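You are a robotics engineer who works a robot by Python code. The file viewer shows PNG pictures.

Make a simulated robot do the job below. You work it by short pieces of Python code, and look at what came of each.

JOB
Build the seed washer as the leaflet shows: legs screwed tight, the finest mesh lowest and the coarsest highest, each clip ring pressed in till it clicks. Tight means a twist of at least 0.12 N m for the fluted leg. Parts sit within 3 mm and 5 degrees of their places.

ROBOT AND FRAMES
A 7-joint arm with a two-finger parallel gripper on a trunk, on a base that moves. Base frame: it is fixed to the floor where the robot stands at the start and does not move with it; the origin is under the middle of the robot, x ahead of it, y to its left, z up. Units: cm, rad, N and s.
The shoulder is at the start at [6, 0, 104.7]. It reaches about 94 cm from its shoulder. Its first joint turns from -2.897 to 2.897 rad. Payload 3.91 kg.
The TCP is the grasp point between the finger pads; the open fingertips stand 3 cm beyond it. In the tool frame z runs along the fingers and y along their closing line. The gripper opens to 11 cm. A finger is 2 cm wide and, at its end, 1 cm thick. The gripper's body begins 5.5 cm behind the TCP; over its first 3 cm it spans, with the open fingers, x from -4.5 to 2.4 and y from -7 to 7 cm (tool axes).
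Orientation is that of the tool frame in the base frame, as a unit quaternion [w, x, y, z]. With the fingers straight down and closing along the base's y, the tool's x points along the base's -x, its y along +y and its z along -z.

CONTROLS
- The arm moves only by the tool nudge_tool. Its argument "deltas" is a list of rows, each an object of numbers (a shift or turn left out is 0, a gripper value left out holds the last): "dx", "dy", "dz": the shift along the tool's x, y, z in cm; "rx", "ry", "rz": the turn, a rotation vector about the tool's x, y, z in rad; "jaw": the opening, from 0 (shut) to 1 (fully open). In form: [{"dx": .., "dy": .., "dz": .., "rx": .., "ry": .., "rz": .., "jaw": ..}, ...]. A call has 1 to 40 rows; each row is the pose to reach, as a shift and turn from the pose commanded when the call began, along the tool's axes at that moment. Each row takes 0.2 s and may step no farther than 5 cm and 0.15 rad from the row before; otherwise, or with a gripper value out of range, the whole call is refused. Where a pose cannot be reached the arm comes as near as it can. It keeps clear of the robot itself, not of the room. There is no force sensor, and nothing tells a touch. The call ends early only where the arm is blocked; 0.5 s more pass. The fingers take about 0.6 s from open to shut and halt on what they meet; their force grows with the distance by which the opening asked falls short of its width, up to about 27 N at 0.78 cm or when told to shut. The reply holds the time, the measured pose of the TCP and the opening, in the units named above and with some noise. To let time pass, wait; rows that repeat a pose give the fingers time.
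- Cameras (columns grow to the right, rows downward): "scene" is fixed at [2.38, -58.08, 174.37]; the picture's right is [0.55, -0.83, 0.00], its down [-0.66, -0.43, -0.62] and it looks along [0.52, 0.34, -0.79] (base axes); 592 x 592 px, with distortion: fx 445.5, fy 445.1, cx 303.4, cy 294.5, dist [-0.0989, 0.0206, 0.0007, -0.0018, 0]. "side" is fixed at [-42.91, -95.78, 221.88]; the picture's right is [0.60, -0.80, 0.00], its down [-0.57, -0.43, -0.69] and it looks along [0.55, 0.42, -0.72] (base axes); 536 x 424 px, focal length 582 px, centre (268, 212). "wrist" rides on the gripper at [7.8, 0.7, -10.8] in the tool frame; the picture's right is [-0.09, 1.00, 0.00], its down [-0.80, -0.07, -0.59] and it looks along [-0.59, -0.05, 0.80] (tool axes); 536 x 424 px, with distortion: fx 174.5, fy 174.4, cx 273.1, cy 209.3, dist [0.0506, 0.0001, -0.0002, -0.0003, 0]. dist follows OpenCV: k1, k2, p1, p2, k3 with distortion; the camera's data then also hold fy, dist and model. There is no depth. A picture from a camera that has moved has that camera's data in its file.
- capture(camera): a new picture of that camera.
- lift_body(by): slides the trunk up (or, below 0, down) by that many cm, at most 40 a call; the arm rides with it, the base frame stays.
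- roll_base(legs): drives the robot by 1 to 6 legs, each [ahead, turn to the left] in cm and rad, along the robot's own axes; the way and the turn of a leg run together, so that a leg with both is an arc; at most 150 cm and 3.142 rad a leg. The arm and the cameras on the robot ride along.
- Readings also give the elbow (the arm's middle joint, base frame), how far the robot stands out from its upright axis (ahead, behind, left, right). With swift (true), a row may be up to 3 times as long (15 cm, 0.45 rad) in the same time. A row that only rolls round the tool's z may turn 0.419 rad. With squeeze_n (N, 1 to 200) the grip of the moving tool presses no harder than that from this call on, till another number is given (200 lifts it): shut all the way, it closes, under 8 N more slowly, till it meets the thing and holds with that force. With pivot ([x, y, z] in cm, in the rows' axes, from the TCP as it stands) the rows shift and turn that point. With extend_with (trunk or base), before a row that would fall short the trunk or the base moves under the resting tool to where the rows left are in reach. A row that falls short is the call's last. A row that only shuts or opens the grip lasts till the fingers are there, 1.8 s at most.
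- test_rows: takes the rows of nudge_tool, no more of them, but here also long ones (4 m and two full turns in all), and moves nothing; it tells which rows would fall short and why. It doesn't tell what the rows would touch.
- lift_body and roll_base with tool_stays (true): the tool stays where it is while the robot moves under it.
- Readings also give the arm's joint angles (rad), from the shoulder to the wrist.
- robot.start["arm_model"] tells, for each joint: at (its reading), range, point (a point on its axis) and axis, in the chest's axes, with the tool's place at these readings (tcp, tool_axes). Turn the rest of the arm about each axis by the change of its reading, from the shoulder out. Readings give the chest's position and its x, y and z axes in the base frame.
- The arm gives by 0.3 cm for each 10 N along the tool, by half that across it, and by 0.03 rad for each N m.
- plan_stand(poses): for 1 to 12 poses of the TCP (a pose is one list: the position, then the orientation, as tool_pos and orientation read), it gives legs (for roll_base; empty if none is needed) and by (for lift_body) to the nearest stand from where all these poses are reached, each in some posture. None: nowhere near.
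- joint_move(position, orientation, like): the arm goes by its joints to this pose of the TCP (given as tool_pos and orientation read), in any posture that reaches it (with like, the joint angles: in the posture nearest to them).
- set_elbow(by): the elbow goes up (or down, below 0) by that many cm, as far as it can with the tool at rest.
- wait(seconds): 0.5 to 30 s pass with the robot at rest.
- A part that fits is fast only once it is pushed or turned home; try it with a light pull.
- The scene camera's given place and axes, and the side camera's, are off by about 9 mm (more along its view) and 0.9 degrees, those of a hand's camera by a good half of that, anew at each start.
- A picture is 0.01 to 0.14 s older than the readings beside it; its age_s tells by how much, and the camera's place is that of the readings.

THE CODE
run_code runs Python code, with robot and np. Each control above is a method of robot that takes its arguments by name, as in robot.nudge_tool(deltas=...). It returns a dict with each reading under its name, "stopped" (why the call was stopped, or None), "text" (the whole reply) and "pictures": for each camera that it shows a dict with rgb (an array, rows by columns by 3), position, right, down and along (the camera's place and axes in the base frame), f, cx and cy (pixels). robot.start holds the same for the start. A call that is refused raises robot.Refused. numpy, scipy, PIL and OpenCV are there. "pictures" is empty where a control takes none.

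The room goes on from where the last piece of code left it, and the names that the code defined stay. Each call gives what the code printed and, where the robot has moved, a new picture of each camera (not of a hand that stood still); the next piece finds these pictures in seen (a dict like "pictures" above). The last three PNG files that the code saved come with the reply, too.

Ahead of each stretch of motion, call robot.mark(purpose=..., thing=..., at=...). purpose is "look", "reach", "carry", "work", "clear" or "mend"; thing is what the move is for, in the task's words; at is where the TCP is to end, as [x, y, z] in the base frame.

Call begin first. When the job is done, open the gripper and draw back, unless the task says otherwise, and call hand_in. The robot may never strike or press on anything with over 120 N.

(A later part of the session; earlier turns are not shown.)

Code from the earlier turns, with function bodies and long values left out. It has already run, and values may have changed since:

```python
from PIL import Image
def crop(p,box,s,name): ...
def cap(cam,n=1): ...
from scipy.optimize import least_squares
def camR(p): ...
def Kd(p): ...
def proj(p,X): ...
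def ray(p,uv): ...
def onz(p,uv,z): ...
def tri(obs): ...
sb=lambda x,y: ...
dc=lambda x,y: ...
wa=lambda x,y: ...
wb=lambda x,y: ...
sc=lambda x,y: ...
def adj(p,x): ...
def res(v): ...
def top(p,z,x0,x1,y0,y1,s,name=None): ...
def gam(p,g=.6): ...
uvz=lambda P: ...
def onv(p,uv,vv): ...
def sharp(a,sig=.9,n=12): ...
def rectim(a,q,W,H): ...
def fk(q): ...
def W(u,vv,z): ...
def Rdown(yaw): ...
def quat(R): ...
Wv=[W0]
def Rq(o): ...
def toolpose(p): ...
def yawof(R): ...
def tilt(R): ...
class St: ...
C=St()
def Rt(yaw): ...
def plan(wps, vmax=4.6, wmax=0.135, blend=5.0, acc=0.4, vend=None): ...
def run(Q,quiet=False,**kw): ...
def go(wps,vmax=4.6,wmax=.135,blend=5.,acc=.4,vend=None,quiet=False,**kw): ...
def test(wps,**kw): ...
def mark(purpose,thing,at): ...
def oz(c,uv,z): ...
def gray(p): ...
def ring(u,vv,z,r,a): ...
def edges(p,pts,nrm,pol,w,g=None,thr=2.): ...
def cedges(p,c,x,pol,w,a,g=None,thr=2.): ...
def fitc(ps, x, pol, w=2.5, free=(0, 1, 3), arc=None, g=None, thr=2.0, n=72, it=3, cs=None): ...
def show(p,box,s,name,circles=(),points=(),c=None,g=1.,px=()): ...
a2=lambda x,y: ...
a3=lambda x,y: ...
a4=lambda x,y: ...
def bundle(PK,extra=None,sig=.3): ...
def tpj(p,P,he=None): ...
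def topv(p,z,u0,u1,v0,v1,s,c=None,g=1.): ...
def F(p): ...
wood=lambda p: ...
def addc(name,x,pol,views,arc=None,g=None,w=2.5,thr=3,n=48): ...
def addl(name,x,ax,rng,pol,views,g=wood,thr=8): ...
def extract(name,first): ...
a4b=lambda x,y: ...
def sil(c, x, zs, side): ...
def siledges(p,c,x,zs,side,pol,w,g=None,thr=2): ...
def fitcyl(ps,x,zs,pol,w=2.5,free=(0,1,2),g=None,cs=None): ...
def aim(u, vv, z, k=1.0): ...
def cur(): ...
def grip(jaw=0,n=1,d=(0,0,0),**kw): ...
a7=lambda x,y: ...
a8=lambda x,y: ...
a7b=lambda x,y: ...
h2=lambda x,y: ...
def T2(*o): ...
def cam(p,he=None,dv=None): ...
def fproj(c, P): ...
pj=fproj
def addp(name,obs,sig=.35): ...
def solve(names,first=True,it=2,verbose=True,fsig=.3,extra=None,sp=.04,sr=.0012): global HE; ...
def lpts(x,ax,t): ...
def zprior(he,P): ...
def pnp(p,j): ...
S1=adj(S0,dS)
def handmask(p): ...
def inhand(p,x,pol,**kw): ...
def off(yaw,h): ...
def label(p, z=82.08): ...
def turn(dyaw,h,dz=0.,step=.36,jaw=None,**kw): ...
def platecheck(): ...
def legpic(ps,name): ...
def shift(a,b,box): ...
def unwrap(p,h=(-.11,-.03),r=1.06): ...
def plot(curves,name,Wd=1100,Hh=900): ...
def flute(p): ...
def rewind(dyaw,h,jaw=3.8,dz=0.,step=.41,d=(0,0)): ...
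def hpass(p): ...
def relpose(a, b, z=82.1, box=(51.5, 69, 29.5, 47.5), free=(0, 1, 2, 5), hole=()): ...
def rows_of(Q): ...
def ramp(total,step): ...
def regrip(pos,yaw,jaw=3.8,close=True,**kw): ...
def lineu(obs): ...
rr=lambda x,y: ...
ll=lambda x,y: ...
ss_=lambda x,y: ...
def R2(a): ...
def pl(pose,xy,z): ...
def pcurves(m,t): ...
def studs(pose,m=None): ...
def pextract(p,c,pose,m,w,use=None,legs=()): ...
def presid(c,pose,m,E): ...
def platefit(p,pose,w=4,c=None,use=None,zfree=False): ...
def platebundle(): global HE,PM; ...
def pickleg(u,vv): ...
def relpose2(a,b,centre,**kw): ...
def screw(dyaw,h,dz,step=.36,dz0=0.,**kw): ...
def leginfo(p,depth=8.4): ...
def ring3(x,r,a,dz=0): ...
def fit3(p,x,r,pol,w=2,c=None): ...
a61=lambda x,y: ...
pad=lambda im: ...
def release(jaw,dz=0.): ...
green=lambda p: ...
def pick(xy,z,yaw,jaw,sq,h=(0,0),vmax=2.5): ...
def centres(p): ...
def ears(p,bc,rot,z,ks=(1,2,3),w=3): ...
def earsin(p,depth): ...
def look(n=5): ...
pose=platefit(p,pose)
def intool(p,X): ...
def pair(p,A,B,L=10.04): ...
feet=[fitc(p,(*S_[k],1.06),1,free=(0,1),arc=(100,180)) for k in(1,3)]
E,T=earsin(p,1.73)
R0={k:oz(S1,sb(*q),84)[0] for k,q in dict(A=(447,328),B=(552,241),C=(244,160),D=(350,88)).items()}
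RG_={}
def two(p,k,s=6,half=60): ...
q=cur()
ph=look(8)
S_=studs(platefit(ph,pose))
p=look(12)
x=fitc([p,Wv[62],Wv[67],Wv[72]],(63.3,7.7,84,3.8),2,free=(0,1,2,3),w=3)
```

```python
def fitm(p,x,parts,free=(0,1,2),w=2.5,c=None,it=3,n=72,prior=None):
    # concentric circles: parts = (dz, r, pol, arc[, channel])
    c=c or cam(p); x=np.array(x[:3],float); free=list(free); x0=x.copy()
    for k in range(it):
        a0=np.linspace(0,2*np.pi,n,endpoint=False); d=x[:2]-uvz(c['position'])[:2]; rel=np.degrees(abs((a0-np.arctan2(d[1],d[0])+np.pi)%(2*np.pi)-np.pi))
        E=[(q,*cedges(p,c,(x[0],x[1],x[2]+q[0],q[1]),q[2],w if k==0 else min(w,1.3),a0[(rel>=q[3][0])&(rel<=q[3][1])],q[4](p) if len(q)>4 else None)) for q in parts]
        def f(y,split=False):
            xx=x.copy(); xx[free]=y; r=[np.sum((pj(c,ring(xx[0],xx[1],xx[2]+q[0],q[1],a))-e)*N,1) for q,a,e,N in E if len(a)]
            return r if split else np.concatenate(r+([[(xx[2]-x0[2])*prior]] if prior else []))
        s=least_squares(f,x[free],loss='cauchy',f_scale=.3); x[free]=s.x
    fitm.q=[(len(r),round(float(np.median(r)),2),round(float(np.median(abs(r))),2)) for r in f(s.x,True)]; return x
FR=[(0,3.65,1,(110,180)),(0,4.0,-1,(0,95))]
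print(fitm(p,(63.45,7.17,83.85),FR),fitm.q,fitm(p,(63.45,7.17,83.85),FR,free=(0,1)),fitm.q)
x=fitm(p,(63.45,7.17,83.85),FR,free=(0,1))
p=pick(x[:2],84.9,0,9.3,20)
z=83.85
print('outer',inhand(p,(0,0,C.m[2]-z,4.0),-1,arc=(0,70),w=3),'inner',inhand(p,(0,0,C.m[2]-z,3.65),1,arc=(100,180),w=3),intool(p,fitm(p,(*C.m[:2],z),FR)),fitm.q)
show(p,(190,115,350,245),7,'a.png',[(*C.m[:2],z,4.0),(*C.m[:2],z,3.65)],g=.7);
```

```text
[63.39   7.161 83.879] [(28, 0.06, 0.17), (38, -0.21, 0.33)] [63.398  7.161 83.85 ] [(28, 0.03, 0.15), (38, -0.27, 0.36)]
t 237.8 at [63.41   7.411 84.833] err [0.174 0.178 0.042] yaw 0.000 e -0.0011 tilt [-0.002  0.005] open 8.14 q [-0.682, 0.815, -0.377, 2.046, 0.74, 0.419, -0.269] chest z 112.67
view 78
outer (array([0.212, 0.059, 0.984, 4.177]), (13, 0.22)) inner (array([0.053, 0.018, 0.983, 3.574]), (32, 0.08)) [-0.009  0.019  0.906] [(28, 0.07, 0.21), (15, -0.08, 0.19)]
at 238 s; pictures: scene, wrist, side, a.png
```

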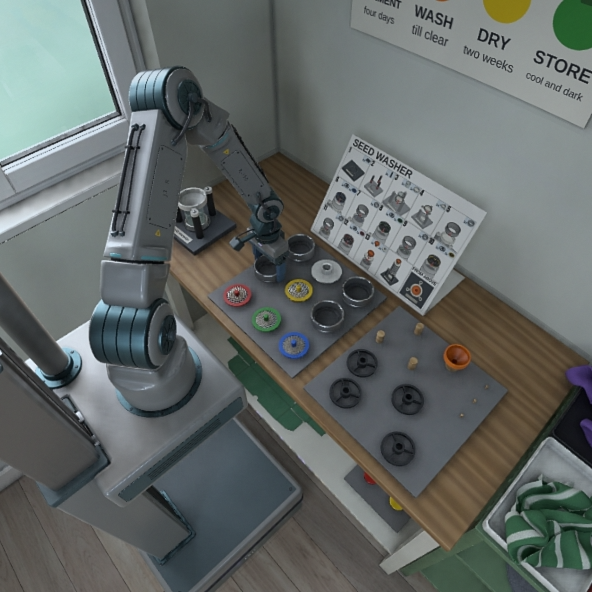

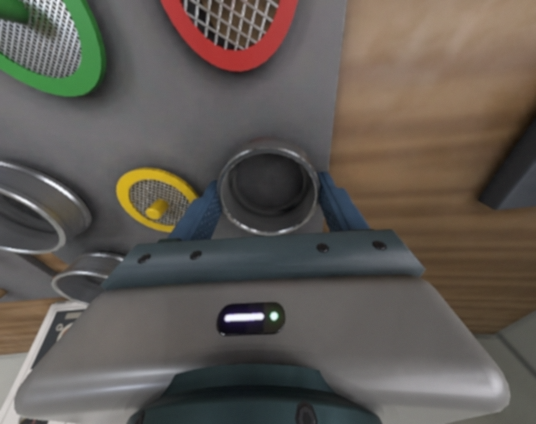

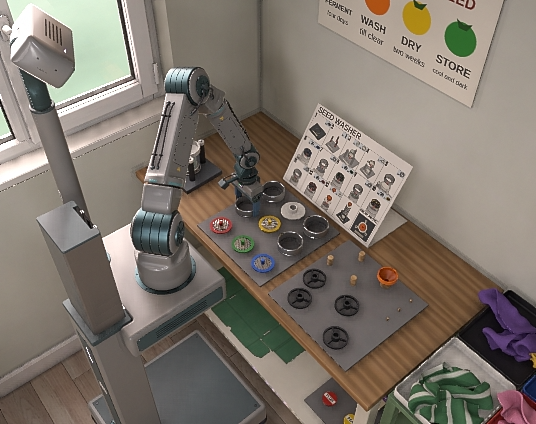

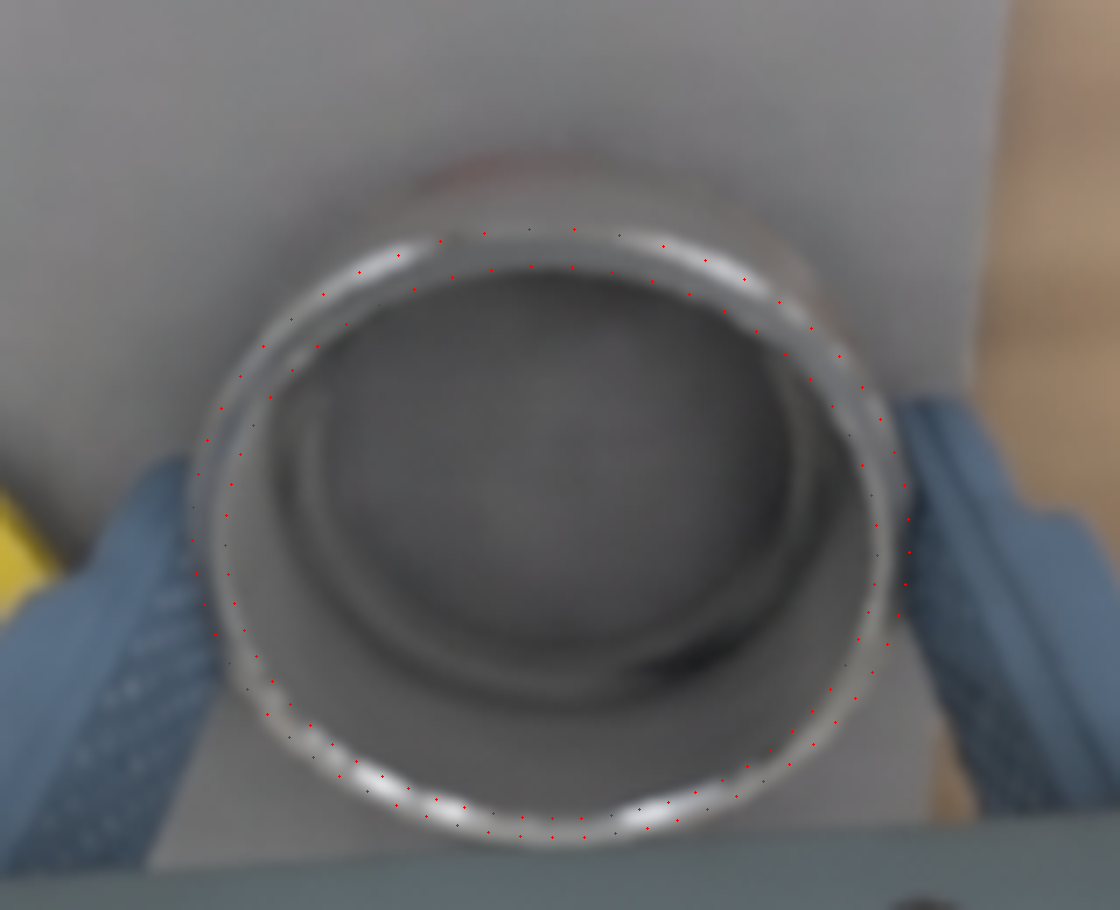

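```python
CC=np.array([59.52,35.88]); YW=.064
def carry(z,zc,h=(0,0),lift=6,via=None):
    q=cur(); t=np.r_[CC,0]-off(YW,h)
    wps=[(q[0],q[1],q[2]+lift)]+(via or [])+[(t[0],t[1]-12,zc,YW),(t[0],t[1],zc,YW),(t[0],t[1],z)]
    go(wps,blend=[min(lift,4)]+[10]*len(via or [])+[7,min(2.5,zc-z)]); return look(12)
def axis(p):
    global pose
    pose=platefit(p,pose); S_=studs(pose); out={'model':pair(p,S_[1],S_[3])[0]}
    try: out['feet']=pair(p,*[fitc(p,(*S_[k],1.06),1,free=(0,1),arc=(100,180)) for k in(1,3)])[0]
    except Exception: pass
    try: out['ears']=pair(p,*[fitc(p,(*S_[k][:2],91.15,1.12),-1,free=(0,1),arc=(0,80),w=2) for k in(1,3)])[0]
    except Exception: pass
    return out
print(axis(Wv[74]),axis(ph))
mark('carry','first sieve frame',(*CC,95.4))
p=carry(97.2,99.5,lift=8); print(axis(p))
h=intool(p,fitm(p,(*C.m[:2],C.m[2]-.95),FR)); print('held',h,fitm.q)
show(p,(170,70,370,245),6,'a.png',[(*pose[:2],91.8,4.2)],g=.7);
```

```text
{'model': array([-0.059,  0.001, 11.173]), 'feet': array([-0.032, -0.006, 11.246]), 'ears': array([-0.096, -0.019,  1.699])} {'model': array([-0.103,  0.027, 11.021]), 'feet': array([-0.065,  0.013, 11.075]), 'ears': array([-0.102, -0.013,  1.501])}
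t 240.5 at [59.694 35.928 97.397] err [0.174 0.048 0.197] yaw 0.064 e -0.0013 tilt [ 0.002 -0.002] open 8.14 q [-1.248, 0.845, -0.586, 1.508, 0.532, 0.953, 0.449] chest z 112.61
view 79
{'model': array([-0.085, -0.024, 15.669]), 'feet': array([-0.059, -0.016, 15.802]), 'ears': array([-0.076, -0.081,  6.15 ])}
held [0.036 0.098 0.951] [(16, 0.02, 0.23), (16, 0.04, 0.26)]
at 240 s; pictures: scene, wrist, side, a.png
```

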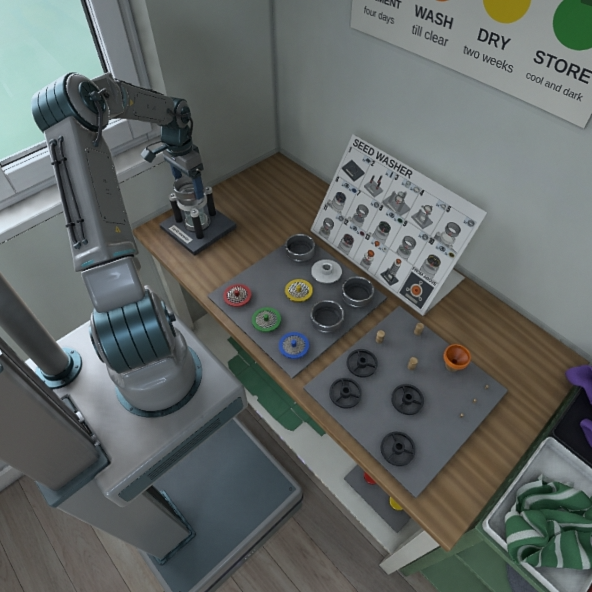

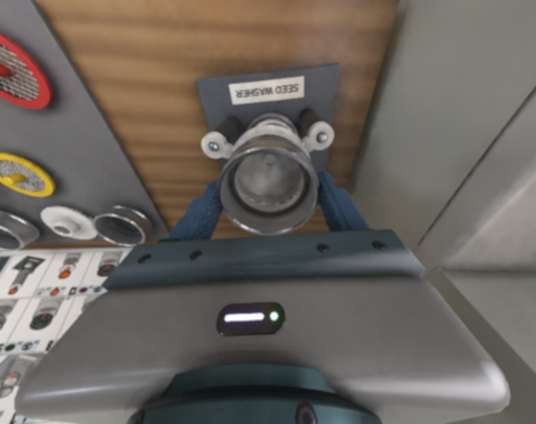

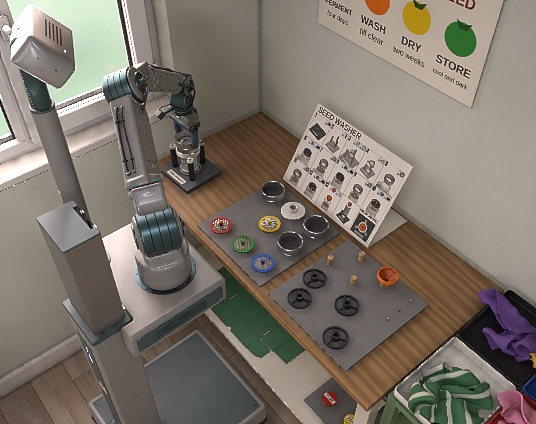

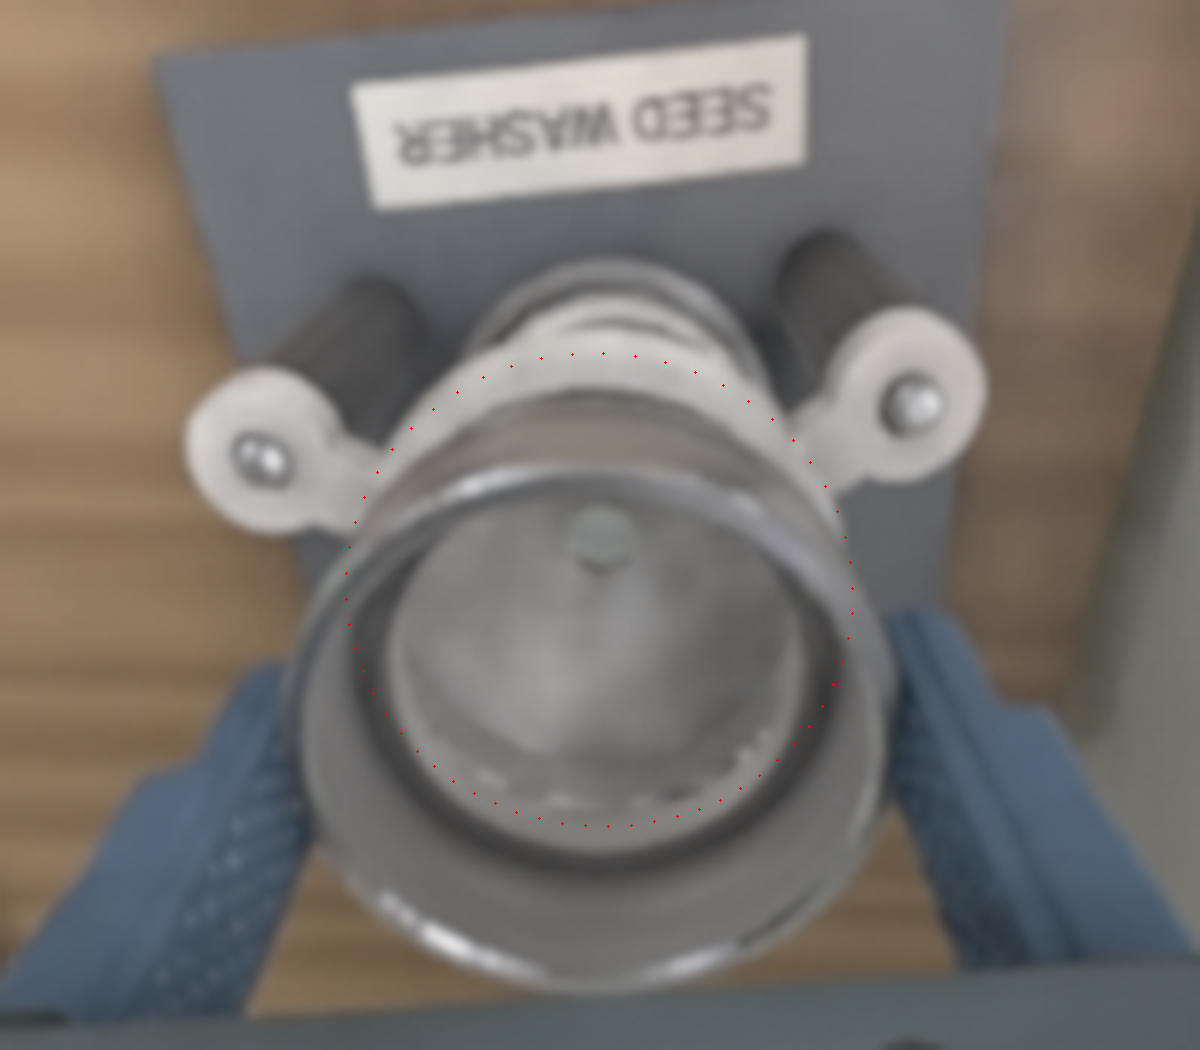

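```python
def lower(dxy,dz,vmax=.55,**kw):
    q=cur(); d=off(q[3],dxy); n=max(3,int(np.ceil(dz/vmax))); zs=[min(.2,dz/4)]+list(np.linspace(min(.2,dz/4),dz,n+1)[1:])
    run([np.r_[q[0]+d[0],q[1]+d[1],q[2]-z,q[3],q[4]] for z in zs],**kw); return look(10)
a0=axis(p); p=lower((-.06,-.04),2.2); a1=axis(p); print(a1,'sank',a0['model'][2]-a1['model'][2],a0['feet'][2]-a1['feet'][2],C.r['tool_pos'][2])
print('held',intool(p,fitm(p,(*C.m[:2],C.m[2]-.95),FR)),fitm.q)
show(p,(170,70,370,245),5,'a.png',g=.7);
```

```text
t 241.7 at [59.951 35.804 95.513] err [ 0.368 -0.04   0.513] yaw 0.064 e -0.0000 tilt [0.001 0.001] open 8.14 q [-1.23, 0.873, -0.565, 1.511, 0.548, 0.918, 0.435] chest z 112.64
view 80
{'model': array([ 0.039,  0.024, 13.781]), 'feet': array([ 0.068, -0.007, 13.948]), 'ears': array([0.028, 0.025, 4.347])} sank 1.8881956300731773 1.8544520483603684 95.49
held [-0.058  0.091  1.019] [(20, -0.04, 0.24), (14, -0.01, 0.15)]
at 242 s; pictures: scene, wrist, side, a.png
```

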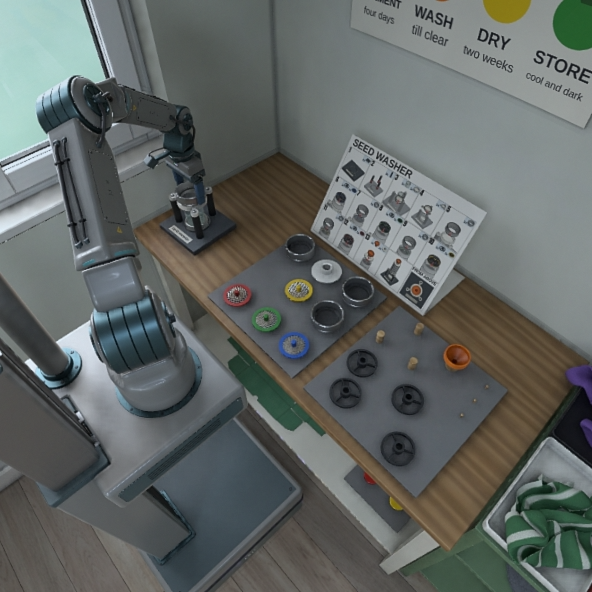

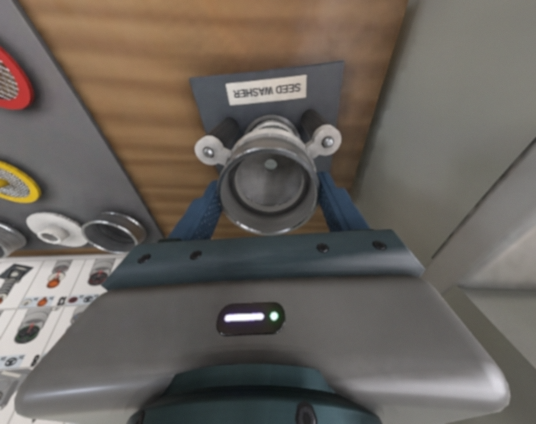

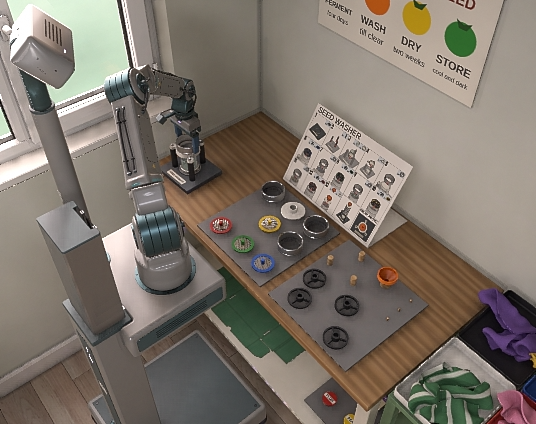

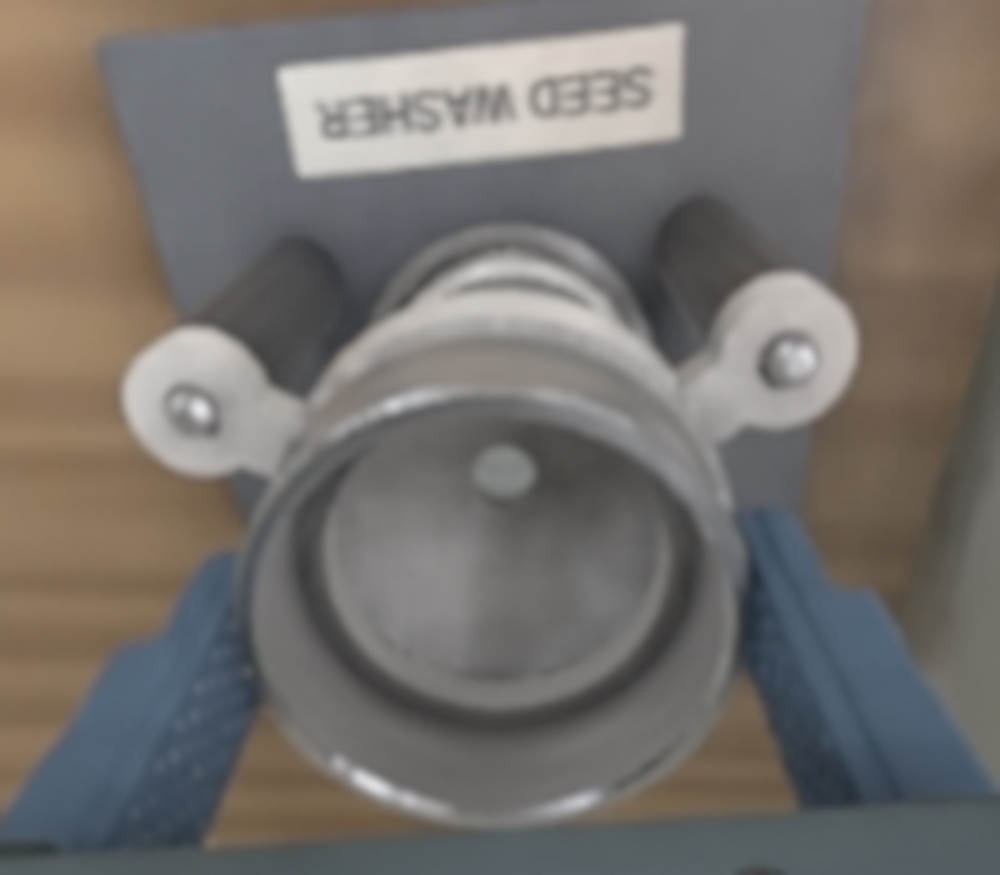

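```python
for r_ in(3.9,4.0,4.1): print(r_,inhand(Wv[79],(0,0,3.6,r_),1,free=(2,),arc=(140,180),w=3))
print('hopper rim depth now',intool(p,fitc(p,(*C.m[:2],91.8,4.2),0,free=(2,),arc=(140,180),w=1.5)))
s=cap('scene',10); d=cap('side',10)
Image.fromarray(np.hstack([np.array(crop(gam(s,.7),(165,172,225,232),10,'a.png')),np.array(crop(gam(d,.7),(160,125,220,185),10,'a.png'))])).save('a.png')
blue=lambda p:(F(p)[...,2]-F(p)[...,0])*2
MS={k:oz(S1,sb(*q),81)[0] for k,q in dict(blue=(329,438),green=(232,348),yellow=(346,246),red=(130,263)).items()}; print(MS)
ims=[topv(Wv[i],81,m[0]-4.5,m[0]+4.5,m[1]-4.5,m[1]+4.5,32,g=.8) for i,m in((3,MS['blue']),(65,MS['blue']),(77,MS['green']),(78,MS['green']),(78,MS['yellow']),(28,MS['yellow']),(77,MS['red']),(7,MS['red']))]
ims=[im[:288,:288] for im in ims]; Image.fromarray(np.vstack([np.hstack(ims[0::2]),np.hstack(ims[1::2])])).save('b.png')
```

```text
3.9 (array([0.01 , 0.007, 4.571, 3.9  ]), (16, 0.23))
4.0 (array([0.009, 0.007, 4.154, 4.   ]), (16, 0.21))
4.1 (array([0.008, 0.006, 3.726, 4.1  ]), (16, 0.42))
hopper rim depth now [ 0.002 -0.004  3.799]
{'blue': array([ 52.456, -14.148,  81.   ]), 'green': array([52.381, -3.853, 81.   ]), 'yellow': array([64.722, -2.498, 81.   ]), 'red': array([51.717,  7.233, 81.   ])}
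at 242 s; pictures: a.png, b.png
```

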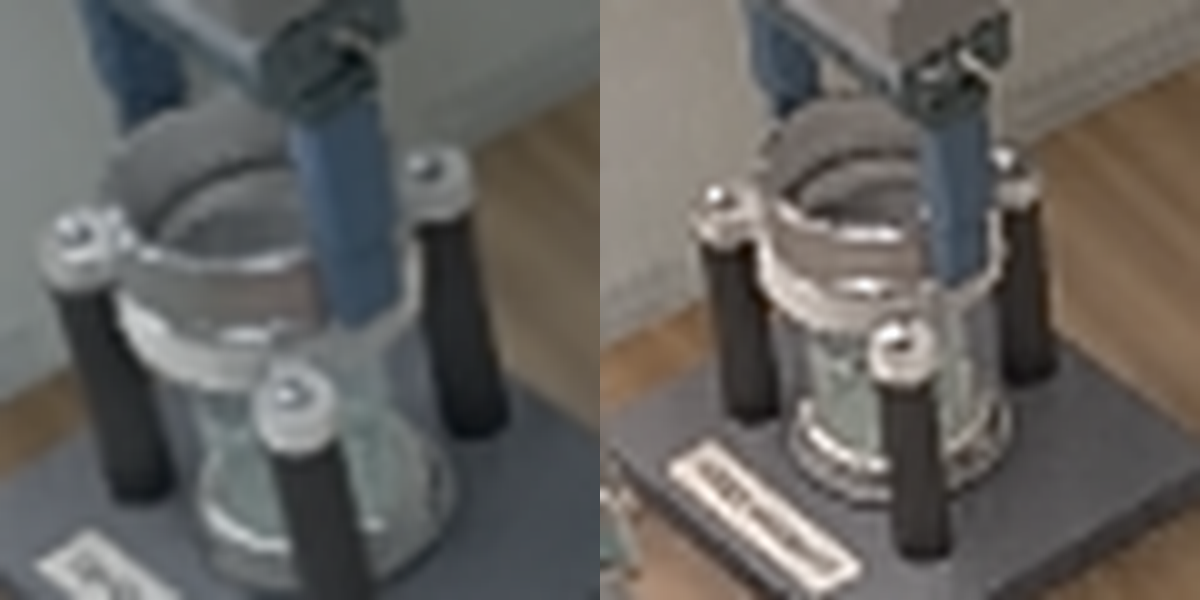

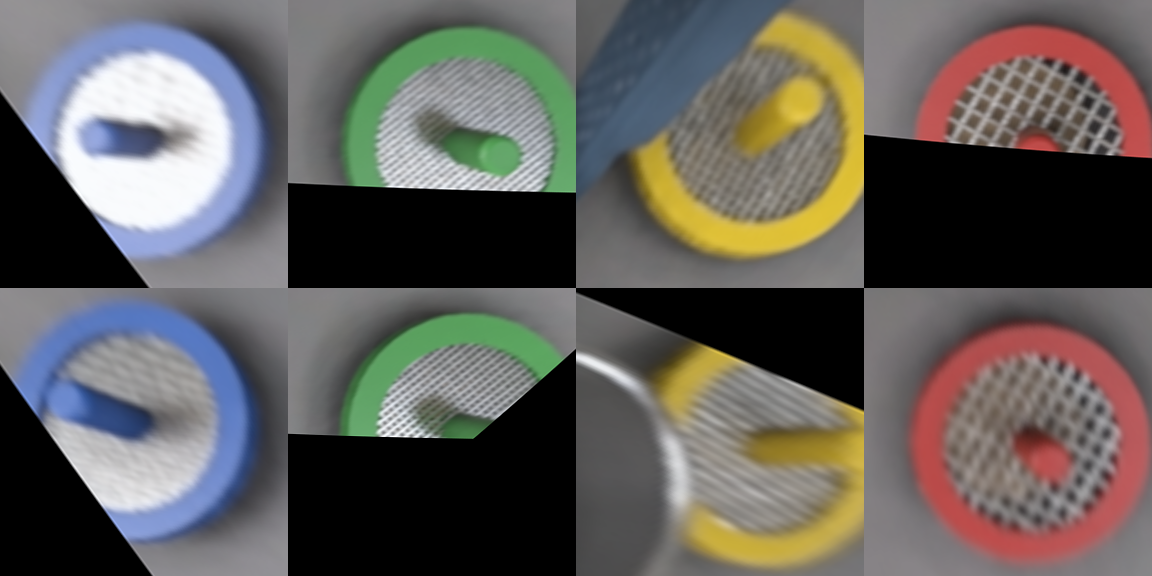

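```python
q=cur(); mark('clear','first sieve frame',(q[0],q[1],100)); release(9.3,.35); pf=look(8); a=axis(pf)
print(a,'frame',intool(pf,fitm(pf,(*uvz(pf['tp'])[:2],94.55),FR)),fitm.q)
test([(q[0],q[1],101),(54,0,99,0,4),(52.3,-14.15,90,0,3.4),(52.3,-14.15,84.6,0,3.4)])
mark('reach','blue mesh',(52.45,-14.15,84.6))
go([(q[0],q[1],101),(55,5,99,0,5),(52.3,-12.5,93,0,3.6),(52.3,-14.15,89.3,0,3.6)],blend=[3,8,3]); p=look(12)
show(p,(200,100,340,230),8,'a.png',[(*MS['blue'][:2],81,3.6),(*MS['blue'][:2],81,2.75),(*MS['blue'][:2],83.4,.55)],g=.8);
```

```text
view 81
{'model': array([ 0.034, -0.011, 13.722]), 'feet': array([ 0.071, -0.035, 13.864]), 'ears': array([ 0.031, -0.017,  4.269])} frame [-0.003 -0.023  0.796] [(23, 0.07, 0.32), (19, 0.02, 0.41)]
16 every row is in reach
t 246.1 at [ 52.389 -13.895  89.197] err [ 0.089  0.255 -0.103] yaw 0.000 e -0.0011 tilt [-0.002 -0.001] open 3.62 q [-0.066, 0.532, -0.264, 2.499, 0.815, 0.185, -0.958] chest z 112.55
view 82
at 246 s; pictures: scene, wrist, side, a.png
```

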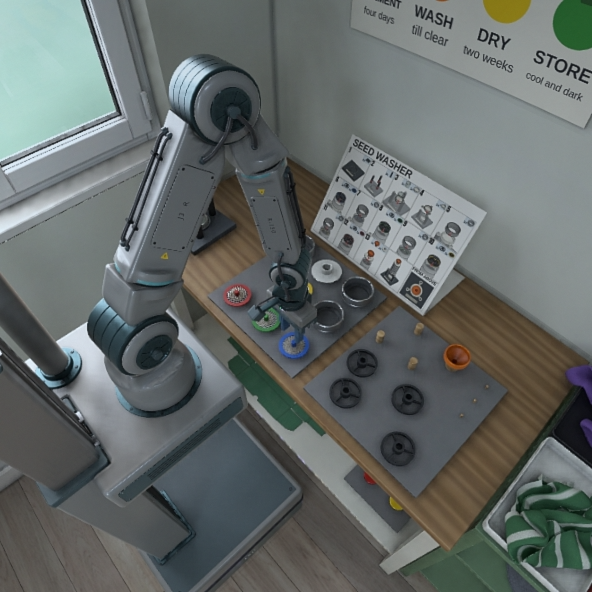

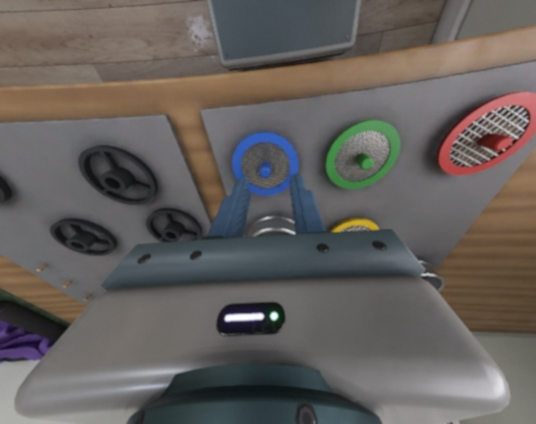

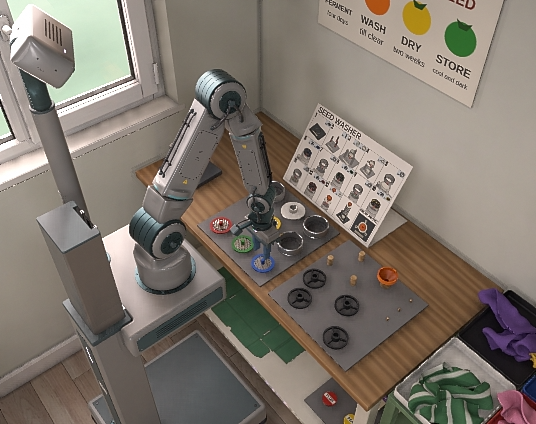

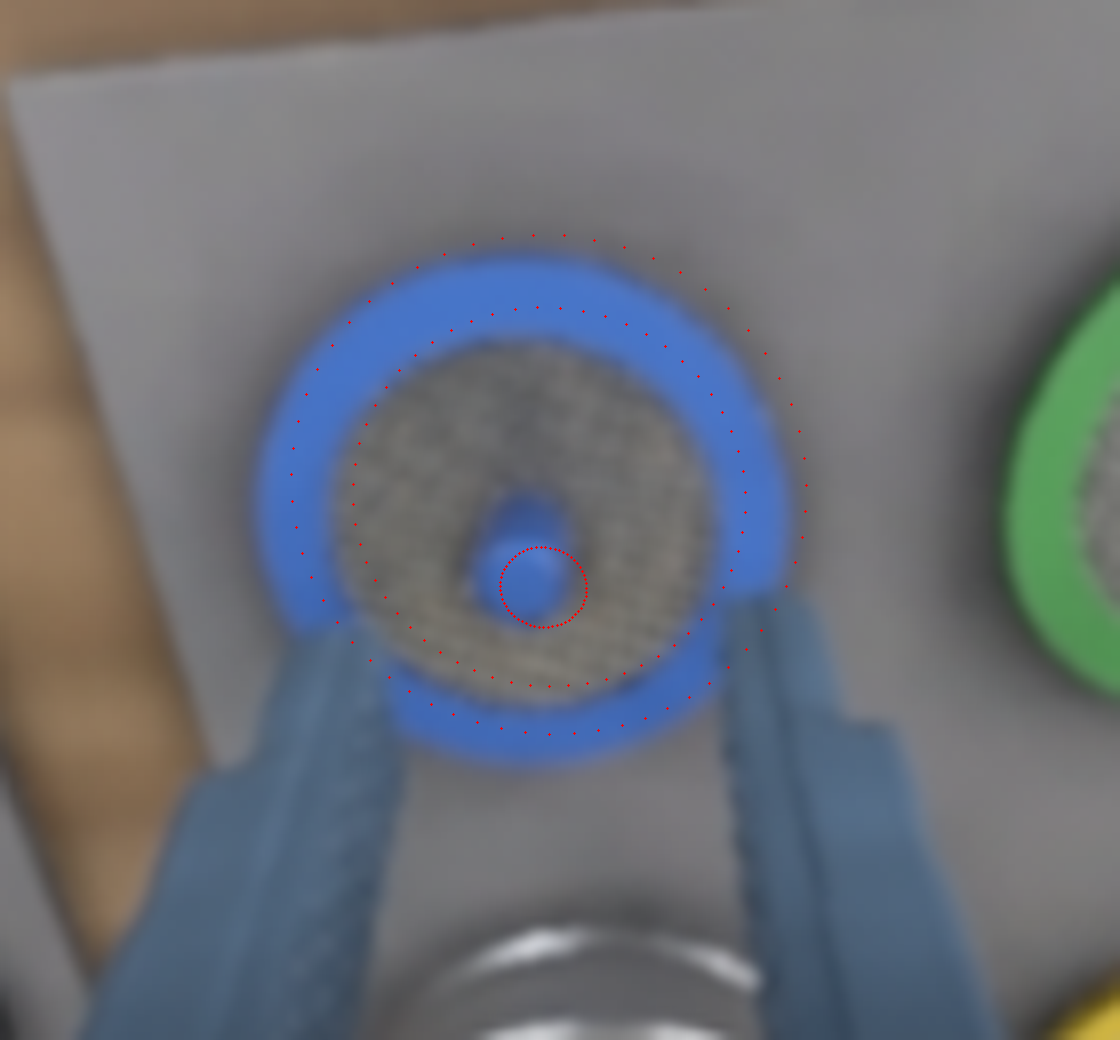

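```python
def sat(p):
    f=F(p); return f.max(2)-f.min(2)
MF={}
for k,vs in dict(blue=(82,65,3,2),green=(82,77,78,2),red=(82,77,7,12,61,72),yellow=(77,78,61,72,79)).items():
    vs=[Wv[i] for i in vs]
    for q in vs: q['dv']=np.zeros(6)
    m=MS[k]+[.3,-.3,0]
    a=fitc(vs,(m[0],m[1],81.1,2.7),1,g=sat,free=(0,1,2,3),w=4,thr=5); qa=fitc.q
    b=fitc(vs,(a[0],a[1],a[2],3.6),-1,g=sat,free=(0,1,2,3),w=3,thr=5,arc=(0,90)); MF[k]=a; print(k,'inner',a,qa,'outer',b,fitc.q)
for z in(80.9,81.1,81.3): print(fitc(p,(52.8,-14.5,z,2.7),1,g=sat,w=3,thr=5),fitc(p,(52.8,-14.5,z,3.6),-1,g=sat,w=3,thr=5,arc=(0,100)))
x=fitc(p,(52.8,-14.5,81.1,2.7),1,g=sat,w=3,thr=5)
print('knob',fitc(p,(x[0],x[1],82.8,.58),-1,g=sat,w=3,thr=4,arc=(0,100),free=(2,3)))
for k in('green','red'):
    x_=fitc(p,MF[k],1,g=sat,w=3,thr=5); print(k,x_,fitc(p,(x_[0],x_[1],83,.58),-1,g=sat,w=3,thr=4,arc=(0,100),free=(2,3)))
```

```text
blue inner [ 52.576 -14.508  81.471   2.695] (212, 0.22) outer [ 52.571 -14.582  81.836   3.469] (73, 0.2)
green inner [52.722 -4.092 81.108  2.78 ] (152, 0.12) outer [52.467 -4.398 81.756  3.569] (100, 0.13)
red inner [51.857  6.526 81.713  2.661] (269, 0.38) outer [51.782  6.549 81.704  3.655] (101, 0.26)
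yellow inner [64.609 -2.776 81.989  2.647] (220, 0.38) outer [64.606 -2.814 82.056  3.564] (101, 0.45)
[ 52.844 -14.554  80.9     2.787] [ 52.86  -14.565  80.9     3.759]
[ 52.759 -14.535  81.1     2.758] [ 52.775 -14.546  81.1     3.719]
[ 52.674 -14.516  81.3     2.729] [ 52.69  -14.526  81.3     3.68 ]
knob [ 52.759 -14.535  82.467   0.605]
green [52.726 -4.088 81.108  2.783] [52.726 -4.088 82.666  0.534]
red [51.863  6.526 81.713  2.662] [51.863  6.526 83.109  0.591]
at 246 s; pictures: none, as the robot has not moved
```

```python
x=fitc(p,(52.5,-14.5,81.7,3.6),-1,g=sat,w=3,thr=5,arc=(0,100)); print(x)
p0=p; p=pick(x[:2],84.85,0,3.0,200)
for z in(81.3,81.5,81.7,81.9):
    a=fitc(p0,(*x[:2],z,2.7),1,g=sat,w=3,thr=5,arc=(70,180)); b=fitc(p,(*C.m[:2],z,2.7),1,g=sat,w=4,thr=5,arc=(70,180))
    a2=fitc(p0,(*x[:2],z,3.6),-1,g=sat,w=3,thr=5,arc=(70,180)); b2=fitc(p,(*C.m[:2],z,3.6),-1,g=sat,w=4,thr=5,arc=(70,180)); print(z,'inner',a[3].round(3),b[3].round(3),intool(p,b),'outer',a2[3].round(3),b2[3].round(3),intool(p,b2))
show(p,(200,115,340,245),8,'a.png',[(*C.m[:2],81.7,3.6)],g=.8);
```

```text
[ 52.52  -14.488  81.7     3.6  ]
t 247.8 at [ 52.615 -14.482  85.083] err [0.184 0.26  0.13 ] yaw 0.000 e -0.0017 tilt [0.    0.001] open 1.05 q [0.168, 0.656, -0.028, 2.471, 0.867, 0.023, -1.047] chest z 112.55
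view 83
81.3 inner 2.728 2.762 [-0.112 -0.053  3.783] outer 3.676 3.683 [-0.056 -0.051  3.783]
81.5 inner 2.699 2.723 [-0.005 -0.037  3.583] outer 3.637 3.632 [ 0.05  -0.035  3.583]
81.7 inner 2.669 2.685 [ 0.102 -0.02   3.383] outer 3.597 3.581 [ 0.157 -0.018  3.382]
81.9 inner 2.64 2.647 [ 0.209 -0.003  3.182] outer 3.558 3.53 [ 0.263 -0.002  3.182]
at 248 s; pictures: scene, wrist, side, a.png
```

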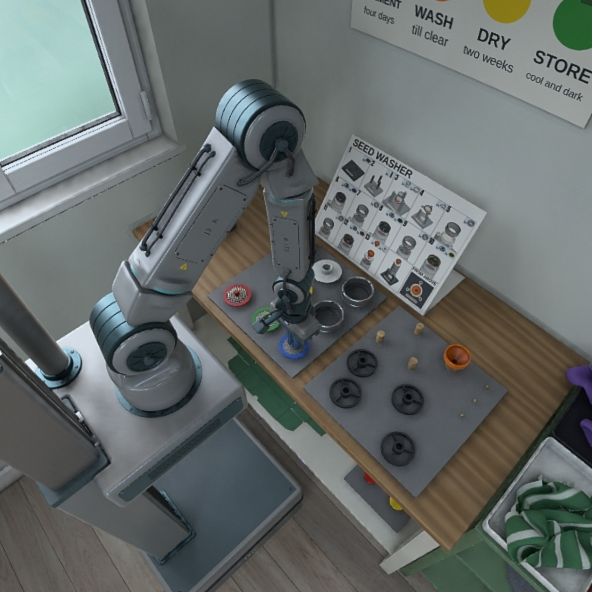

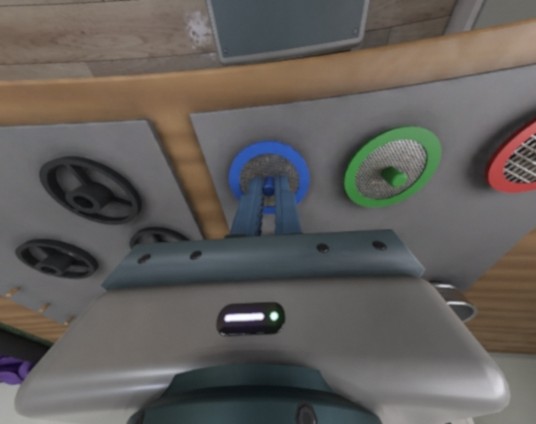

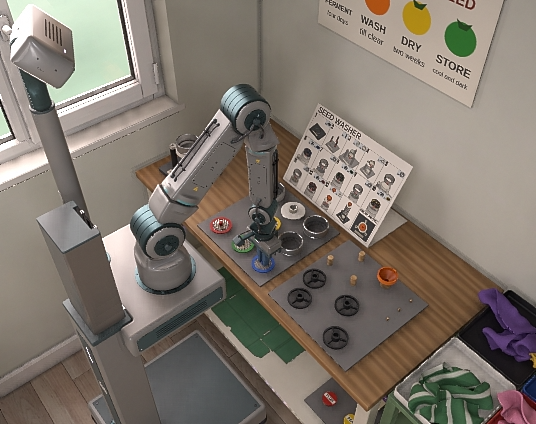

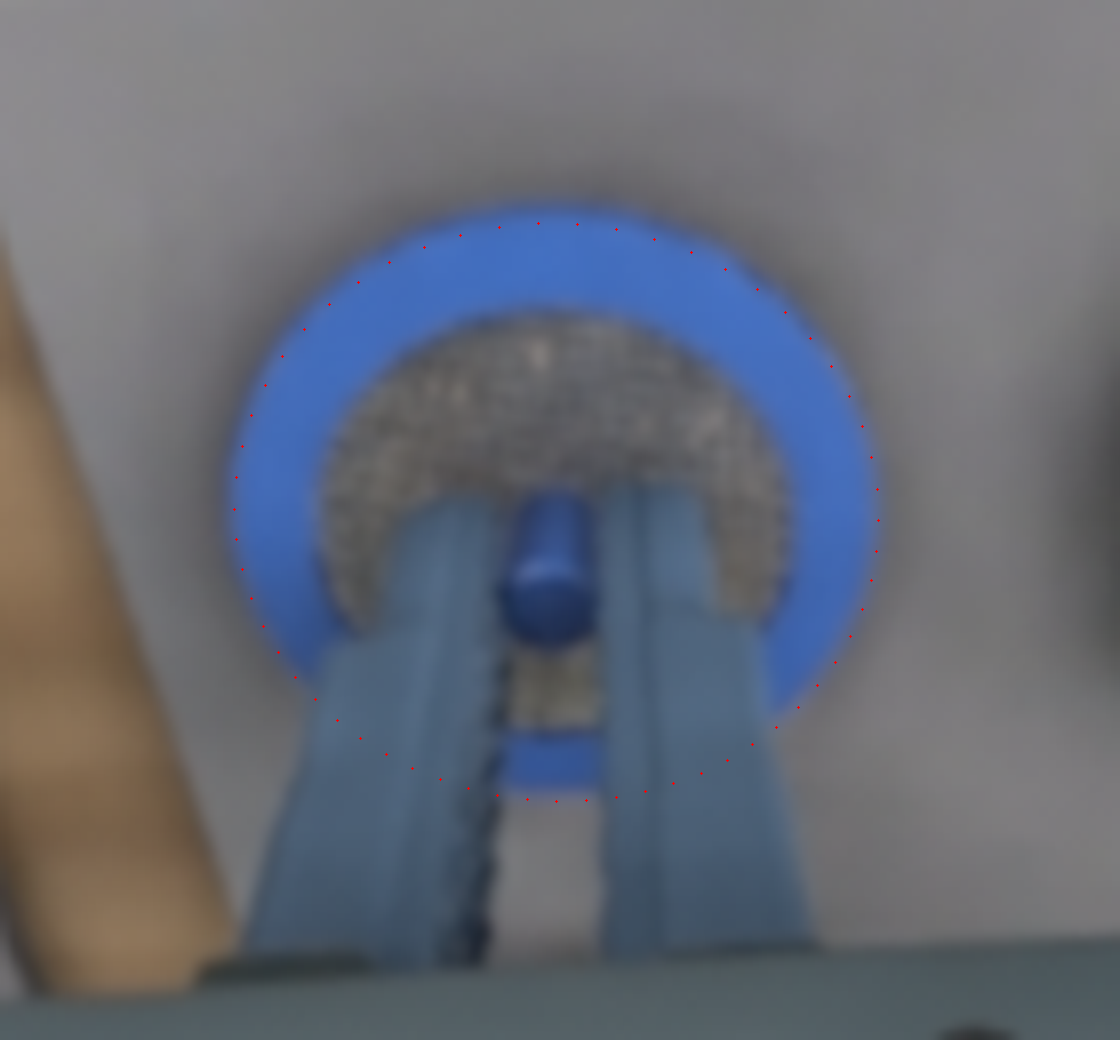

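```python
import inspect
print(cur(), C.m, C.err)
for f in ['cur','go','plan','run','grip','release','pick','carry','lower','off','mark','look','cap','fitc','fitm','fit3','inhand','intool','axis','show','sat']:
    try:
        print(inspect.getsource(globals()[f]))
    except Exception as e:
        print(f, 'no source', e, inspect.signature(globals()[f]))
print(FR, CC, YW, len(Wv))
```

```text
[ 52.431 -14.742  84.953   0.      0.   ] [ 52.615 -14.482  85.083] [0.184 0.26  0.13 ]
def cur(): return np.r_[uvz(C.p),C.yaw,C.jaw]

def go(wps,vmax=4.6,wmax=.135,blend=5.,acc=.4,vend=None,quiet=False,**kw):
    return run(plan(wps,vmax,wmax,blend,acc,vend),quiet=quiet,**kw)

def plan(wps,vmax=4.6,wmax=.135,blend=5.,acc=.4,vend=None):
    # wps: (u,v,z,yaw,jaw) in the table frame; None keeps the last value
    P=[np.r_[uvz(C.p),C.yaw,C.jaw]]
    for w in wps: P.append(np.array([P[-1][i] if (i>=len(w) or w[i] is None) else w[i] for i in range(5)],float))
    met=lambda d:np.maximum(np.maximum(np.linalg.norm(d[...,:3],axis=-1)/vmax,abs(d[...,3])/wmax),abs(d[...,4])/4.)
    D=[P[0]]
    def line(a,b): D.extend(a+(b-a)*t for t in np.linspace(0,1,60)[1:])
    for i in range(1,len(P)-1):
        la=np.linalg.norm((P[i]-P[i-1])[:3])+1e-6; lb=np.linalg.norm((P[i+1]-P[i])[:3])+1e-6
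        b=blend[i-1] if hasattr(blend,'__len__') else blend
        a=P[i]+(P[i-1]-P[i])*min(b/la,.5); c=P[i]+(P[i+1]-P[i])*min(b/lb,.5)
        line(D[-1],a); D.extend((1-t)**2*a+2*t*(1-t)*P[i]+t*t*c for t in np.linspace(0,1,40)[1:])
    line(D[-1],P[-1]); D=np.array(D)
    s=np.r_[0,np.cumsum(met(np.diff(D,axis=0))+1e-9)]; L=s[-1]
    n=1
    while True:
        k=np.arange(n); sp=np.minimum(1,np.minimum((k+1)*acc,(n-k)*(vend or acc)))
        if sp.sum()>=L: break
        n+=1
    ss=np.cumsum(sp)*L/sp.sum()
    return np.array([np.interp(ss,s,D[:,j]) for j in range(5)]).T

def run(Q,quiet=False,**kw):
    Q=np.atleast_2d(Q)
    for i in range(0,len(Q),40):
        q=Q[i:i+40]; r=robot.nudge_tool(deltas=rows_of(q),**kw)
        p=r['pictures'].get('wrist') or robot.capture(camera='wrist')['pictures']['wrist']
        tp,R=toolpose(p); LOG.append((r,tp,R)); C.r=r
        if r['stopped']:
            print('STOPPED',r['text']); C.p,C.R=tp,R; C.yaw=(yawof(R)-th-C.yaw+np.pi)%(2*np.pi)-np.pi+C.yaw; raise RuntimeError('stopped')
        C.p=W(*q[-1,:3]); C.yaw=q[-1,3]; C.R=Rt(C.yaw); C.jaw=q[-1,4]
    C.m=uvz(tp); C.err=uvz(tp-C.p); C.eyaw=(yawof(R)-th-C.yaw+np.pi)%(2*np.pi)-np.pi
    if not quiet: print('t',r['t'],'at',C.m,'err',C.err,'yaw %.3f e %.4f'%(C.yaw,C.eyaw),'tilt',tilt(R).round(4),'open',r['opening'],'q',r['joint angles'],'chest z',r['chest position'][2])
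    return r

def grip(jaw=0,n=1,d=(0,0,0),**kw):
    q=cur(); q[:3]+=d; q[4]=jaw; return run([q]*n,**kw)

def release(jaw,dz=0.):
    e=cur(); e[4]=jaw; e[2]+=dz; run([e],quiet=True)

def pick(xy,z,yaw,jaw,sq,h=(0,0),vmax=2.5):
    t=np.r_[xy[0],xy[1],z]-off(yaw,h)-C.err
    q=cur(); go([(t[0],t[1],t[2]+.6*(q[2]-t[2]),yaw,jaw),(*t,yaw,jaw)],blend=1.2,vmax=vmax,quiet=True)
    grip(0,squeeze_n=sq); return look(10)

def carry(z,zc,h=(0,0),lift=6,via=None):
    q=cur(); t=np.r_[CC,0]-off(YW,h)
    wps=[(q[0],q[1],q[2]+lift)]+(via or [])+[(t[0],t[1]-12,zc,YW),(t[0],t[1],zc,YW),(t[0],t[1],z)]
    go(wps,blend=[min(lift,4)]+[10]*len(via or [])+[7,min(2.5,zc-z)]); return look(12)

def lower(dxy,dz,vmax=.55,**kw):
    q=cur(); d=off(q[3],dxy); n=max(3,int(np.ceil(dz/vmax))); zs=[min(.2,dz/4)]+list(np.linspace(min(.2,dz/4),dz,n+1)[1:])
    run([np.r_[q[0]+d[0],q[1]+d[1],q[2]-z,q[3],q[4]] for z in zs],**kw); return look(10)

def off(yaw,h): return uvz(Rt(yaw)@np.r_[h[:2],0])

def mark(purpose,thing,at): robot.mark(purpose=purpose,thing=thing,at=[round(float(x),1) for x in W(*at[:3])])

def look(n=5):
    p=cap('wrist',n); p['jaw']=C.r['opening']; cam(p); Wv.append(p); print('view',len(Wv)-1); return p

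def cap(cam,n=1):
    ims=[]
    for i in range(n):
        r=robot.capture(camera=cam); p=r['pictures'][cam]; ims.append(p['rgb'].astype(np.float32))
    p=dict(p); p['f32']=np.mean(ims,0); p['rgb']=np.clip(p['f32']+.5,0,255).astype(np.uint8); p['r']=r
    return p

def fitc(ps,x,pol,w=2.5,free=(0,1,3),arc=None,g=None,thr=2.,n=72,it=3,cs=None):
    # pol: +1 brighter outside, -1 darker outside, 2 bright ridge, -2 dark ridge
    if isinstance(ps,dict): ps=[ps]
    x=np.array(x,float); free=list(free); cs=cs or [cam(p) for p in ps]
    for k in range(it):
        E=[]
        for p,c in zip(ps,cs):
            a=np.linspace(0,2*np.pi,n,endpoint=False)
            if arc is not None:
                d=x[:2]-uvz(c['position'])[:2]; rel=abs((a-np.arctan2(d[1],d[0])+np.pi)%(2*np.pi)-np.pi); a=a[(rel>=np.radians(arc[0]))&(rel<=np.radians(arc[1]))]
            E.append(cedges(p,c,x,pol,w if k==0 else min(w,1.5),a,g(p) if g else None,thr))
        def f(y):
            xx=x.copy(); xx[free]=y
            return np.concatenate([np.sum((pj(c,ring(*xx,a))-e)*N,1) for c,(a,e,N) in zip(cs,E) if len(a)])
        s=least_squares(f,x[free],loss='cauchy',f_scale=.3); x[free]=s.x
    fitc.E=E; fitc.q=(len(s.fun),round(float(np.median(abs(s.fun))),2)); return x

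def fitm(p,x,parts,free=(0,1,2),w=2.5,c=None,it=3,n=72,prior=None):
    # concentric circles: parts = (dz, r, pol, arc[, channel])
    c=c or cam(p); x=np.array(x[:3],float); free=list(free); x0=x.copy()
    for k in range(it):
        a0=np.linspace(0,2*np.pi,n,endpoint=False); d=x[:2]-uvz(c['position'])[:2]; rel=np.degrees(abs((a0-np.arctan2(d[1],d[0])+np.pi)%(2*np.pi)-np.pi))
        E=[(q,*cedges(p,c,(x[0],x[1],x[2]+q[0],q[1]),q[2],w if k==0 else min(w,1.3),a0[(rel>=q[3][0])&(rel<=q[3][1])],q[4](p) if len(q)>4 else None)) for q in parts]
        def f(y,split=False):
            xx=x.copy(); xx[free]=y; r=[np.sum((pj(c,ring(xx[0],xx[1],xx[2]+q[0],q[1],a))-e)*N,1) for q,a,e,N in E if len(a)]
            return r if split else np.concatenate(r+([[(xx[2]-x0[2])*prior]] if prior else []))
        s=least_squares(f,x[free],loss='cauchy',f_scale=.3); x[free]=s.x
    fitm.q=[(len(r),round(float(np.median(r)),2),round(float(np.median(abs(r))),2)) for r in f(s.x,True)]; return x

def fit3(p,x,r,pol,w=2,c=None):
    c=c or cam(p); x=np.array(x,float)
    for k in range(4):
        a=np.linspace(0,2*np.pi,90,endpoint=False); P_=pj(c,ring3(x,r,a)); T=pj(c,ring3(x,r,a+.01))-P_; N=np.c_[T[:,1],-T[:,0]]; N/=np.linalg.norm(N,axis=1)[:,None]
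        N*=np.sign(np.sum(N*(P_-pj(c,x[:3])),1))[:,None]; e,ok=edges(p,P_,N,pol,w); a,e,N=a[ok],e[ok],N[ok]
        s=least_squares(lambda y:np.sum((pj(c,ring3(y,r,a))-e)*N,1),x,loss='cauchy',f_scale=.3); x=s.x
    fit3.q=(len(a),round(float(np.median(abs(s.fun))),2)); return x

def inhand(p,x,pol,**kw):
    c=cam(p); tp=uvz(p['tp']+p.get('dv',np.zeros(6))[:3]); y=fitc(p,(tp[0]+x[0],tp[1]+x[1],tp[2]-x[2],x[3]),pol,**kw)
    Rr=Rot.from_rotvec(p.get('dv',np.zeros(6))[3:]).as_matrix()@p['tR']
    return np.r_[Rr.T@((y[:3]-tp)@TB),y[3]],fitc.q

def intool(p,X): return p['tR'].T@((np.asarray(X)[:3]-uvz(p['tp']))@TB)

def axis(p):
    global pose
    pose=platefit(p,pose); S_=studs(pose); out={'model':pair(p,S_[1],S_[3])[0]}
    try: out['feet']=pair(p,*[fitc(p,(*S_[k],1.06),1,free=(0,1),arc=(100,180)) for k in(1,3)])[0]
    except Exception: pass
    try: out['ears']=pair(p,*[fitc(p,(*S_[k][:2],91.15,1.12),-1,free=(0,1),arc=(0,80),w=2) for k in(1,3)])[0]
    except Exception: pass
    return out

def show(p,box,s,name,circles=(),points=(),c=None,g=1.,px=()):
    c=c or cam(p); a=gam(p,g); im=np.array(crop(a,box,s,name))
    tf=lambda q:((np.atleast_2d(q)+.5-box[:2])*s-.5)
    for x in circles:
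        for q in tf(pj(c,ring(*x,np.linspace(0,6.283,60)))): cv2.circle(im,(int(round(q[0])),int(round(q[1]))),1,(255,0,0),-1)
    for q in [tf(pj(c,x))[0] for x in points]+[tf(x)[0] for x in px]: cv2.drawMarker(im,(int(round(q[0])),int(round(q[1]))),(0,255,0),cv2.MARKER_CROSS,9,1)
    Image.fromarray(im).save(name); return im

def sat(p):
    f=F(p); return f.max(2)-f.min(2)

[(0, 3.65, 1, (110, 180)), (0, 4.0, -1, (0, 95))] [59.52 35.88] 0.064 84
at 248 s; pictures: none, as the robot has not moved
```

```python
p=Wv[83]; Image.fromarray(p['rgb']).resize((1072,848),Image.LANCZOS).save('a.png')
for i in range(76,84): print(i, uvz(Wv[i]['tp']).round(2), Wv[i]['jaw'])
Image.fromarray(Wv[80]['rgb']).resize((1072,848),Image.LANCZOS).save('b.png')
s=cap('scene',5); Image.fromarray(s['rgb']).resize((1184,1184),Image.LANCZOS).save('c.png')
```

```text
76 [59.6  35.94 92.76] 9.48
77 [63.36  7.63 90.11] 9.48
78 [63.41  7.41 84.83] 8.14
79 [59.69 35.93 97.4 ] 8.14
80 [59.95 35.8  95.51] 8.14
81 [59.83 35.94 95.45] 9.33
82 [ 52.39 -13.9   89.2 ] 3.62
83 [ 52.62 -14.48  85.08] 1.05
at 248 s; pictures: a.png, b.png, c.png
```

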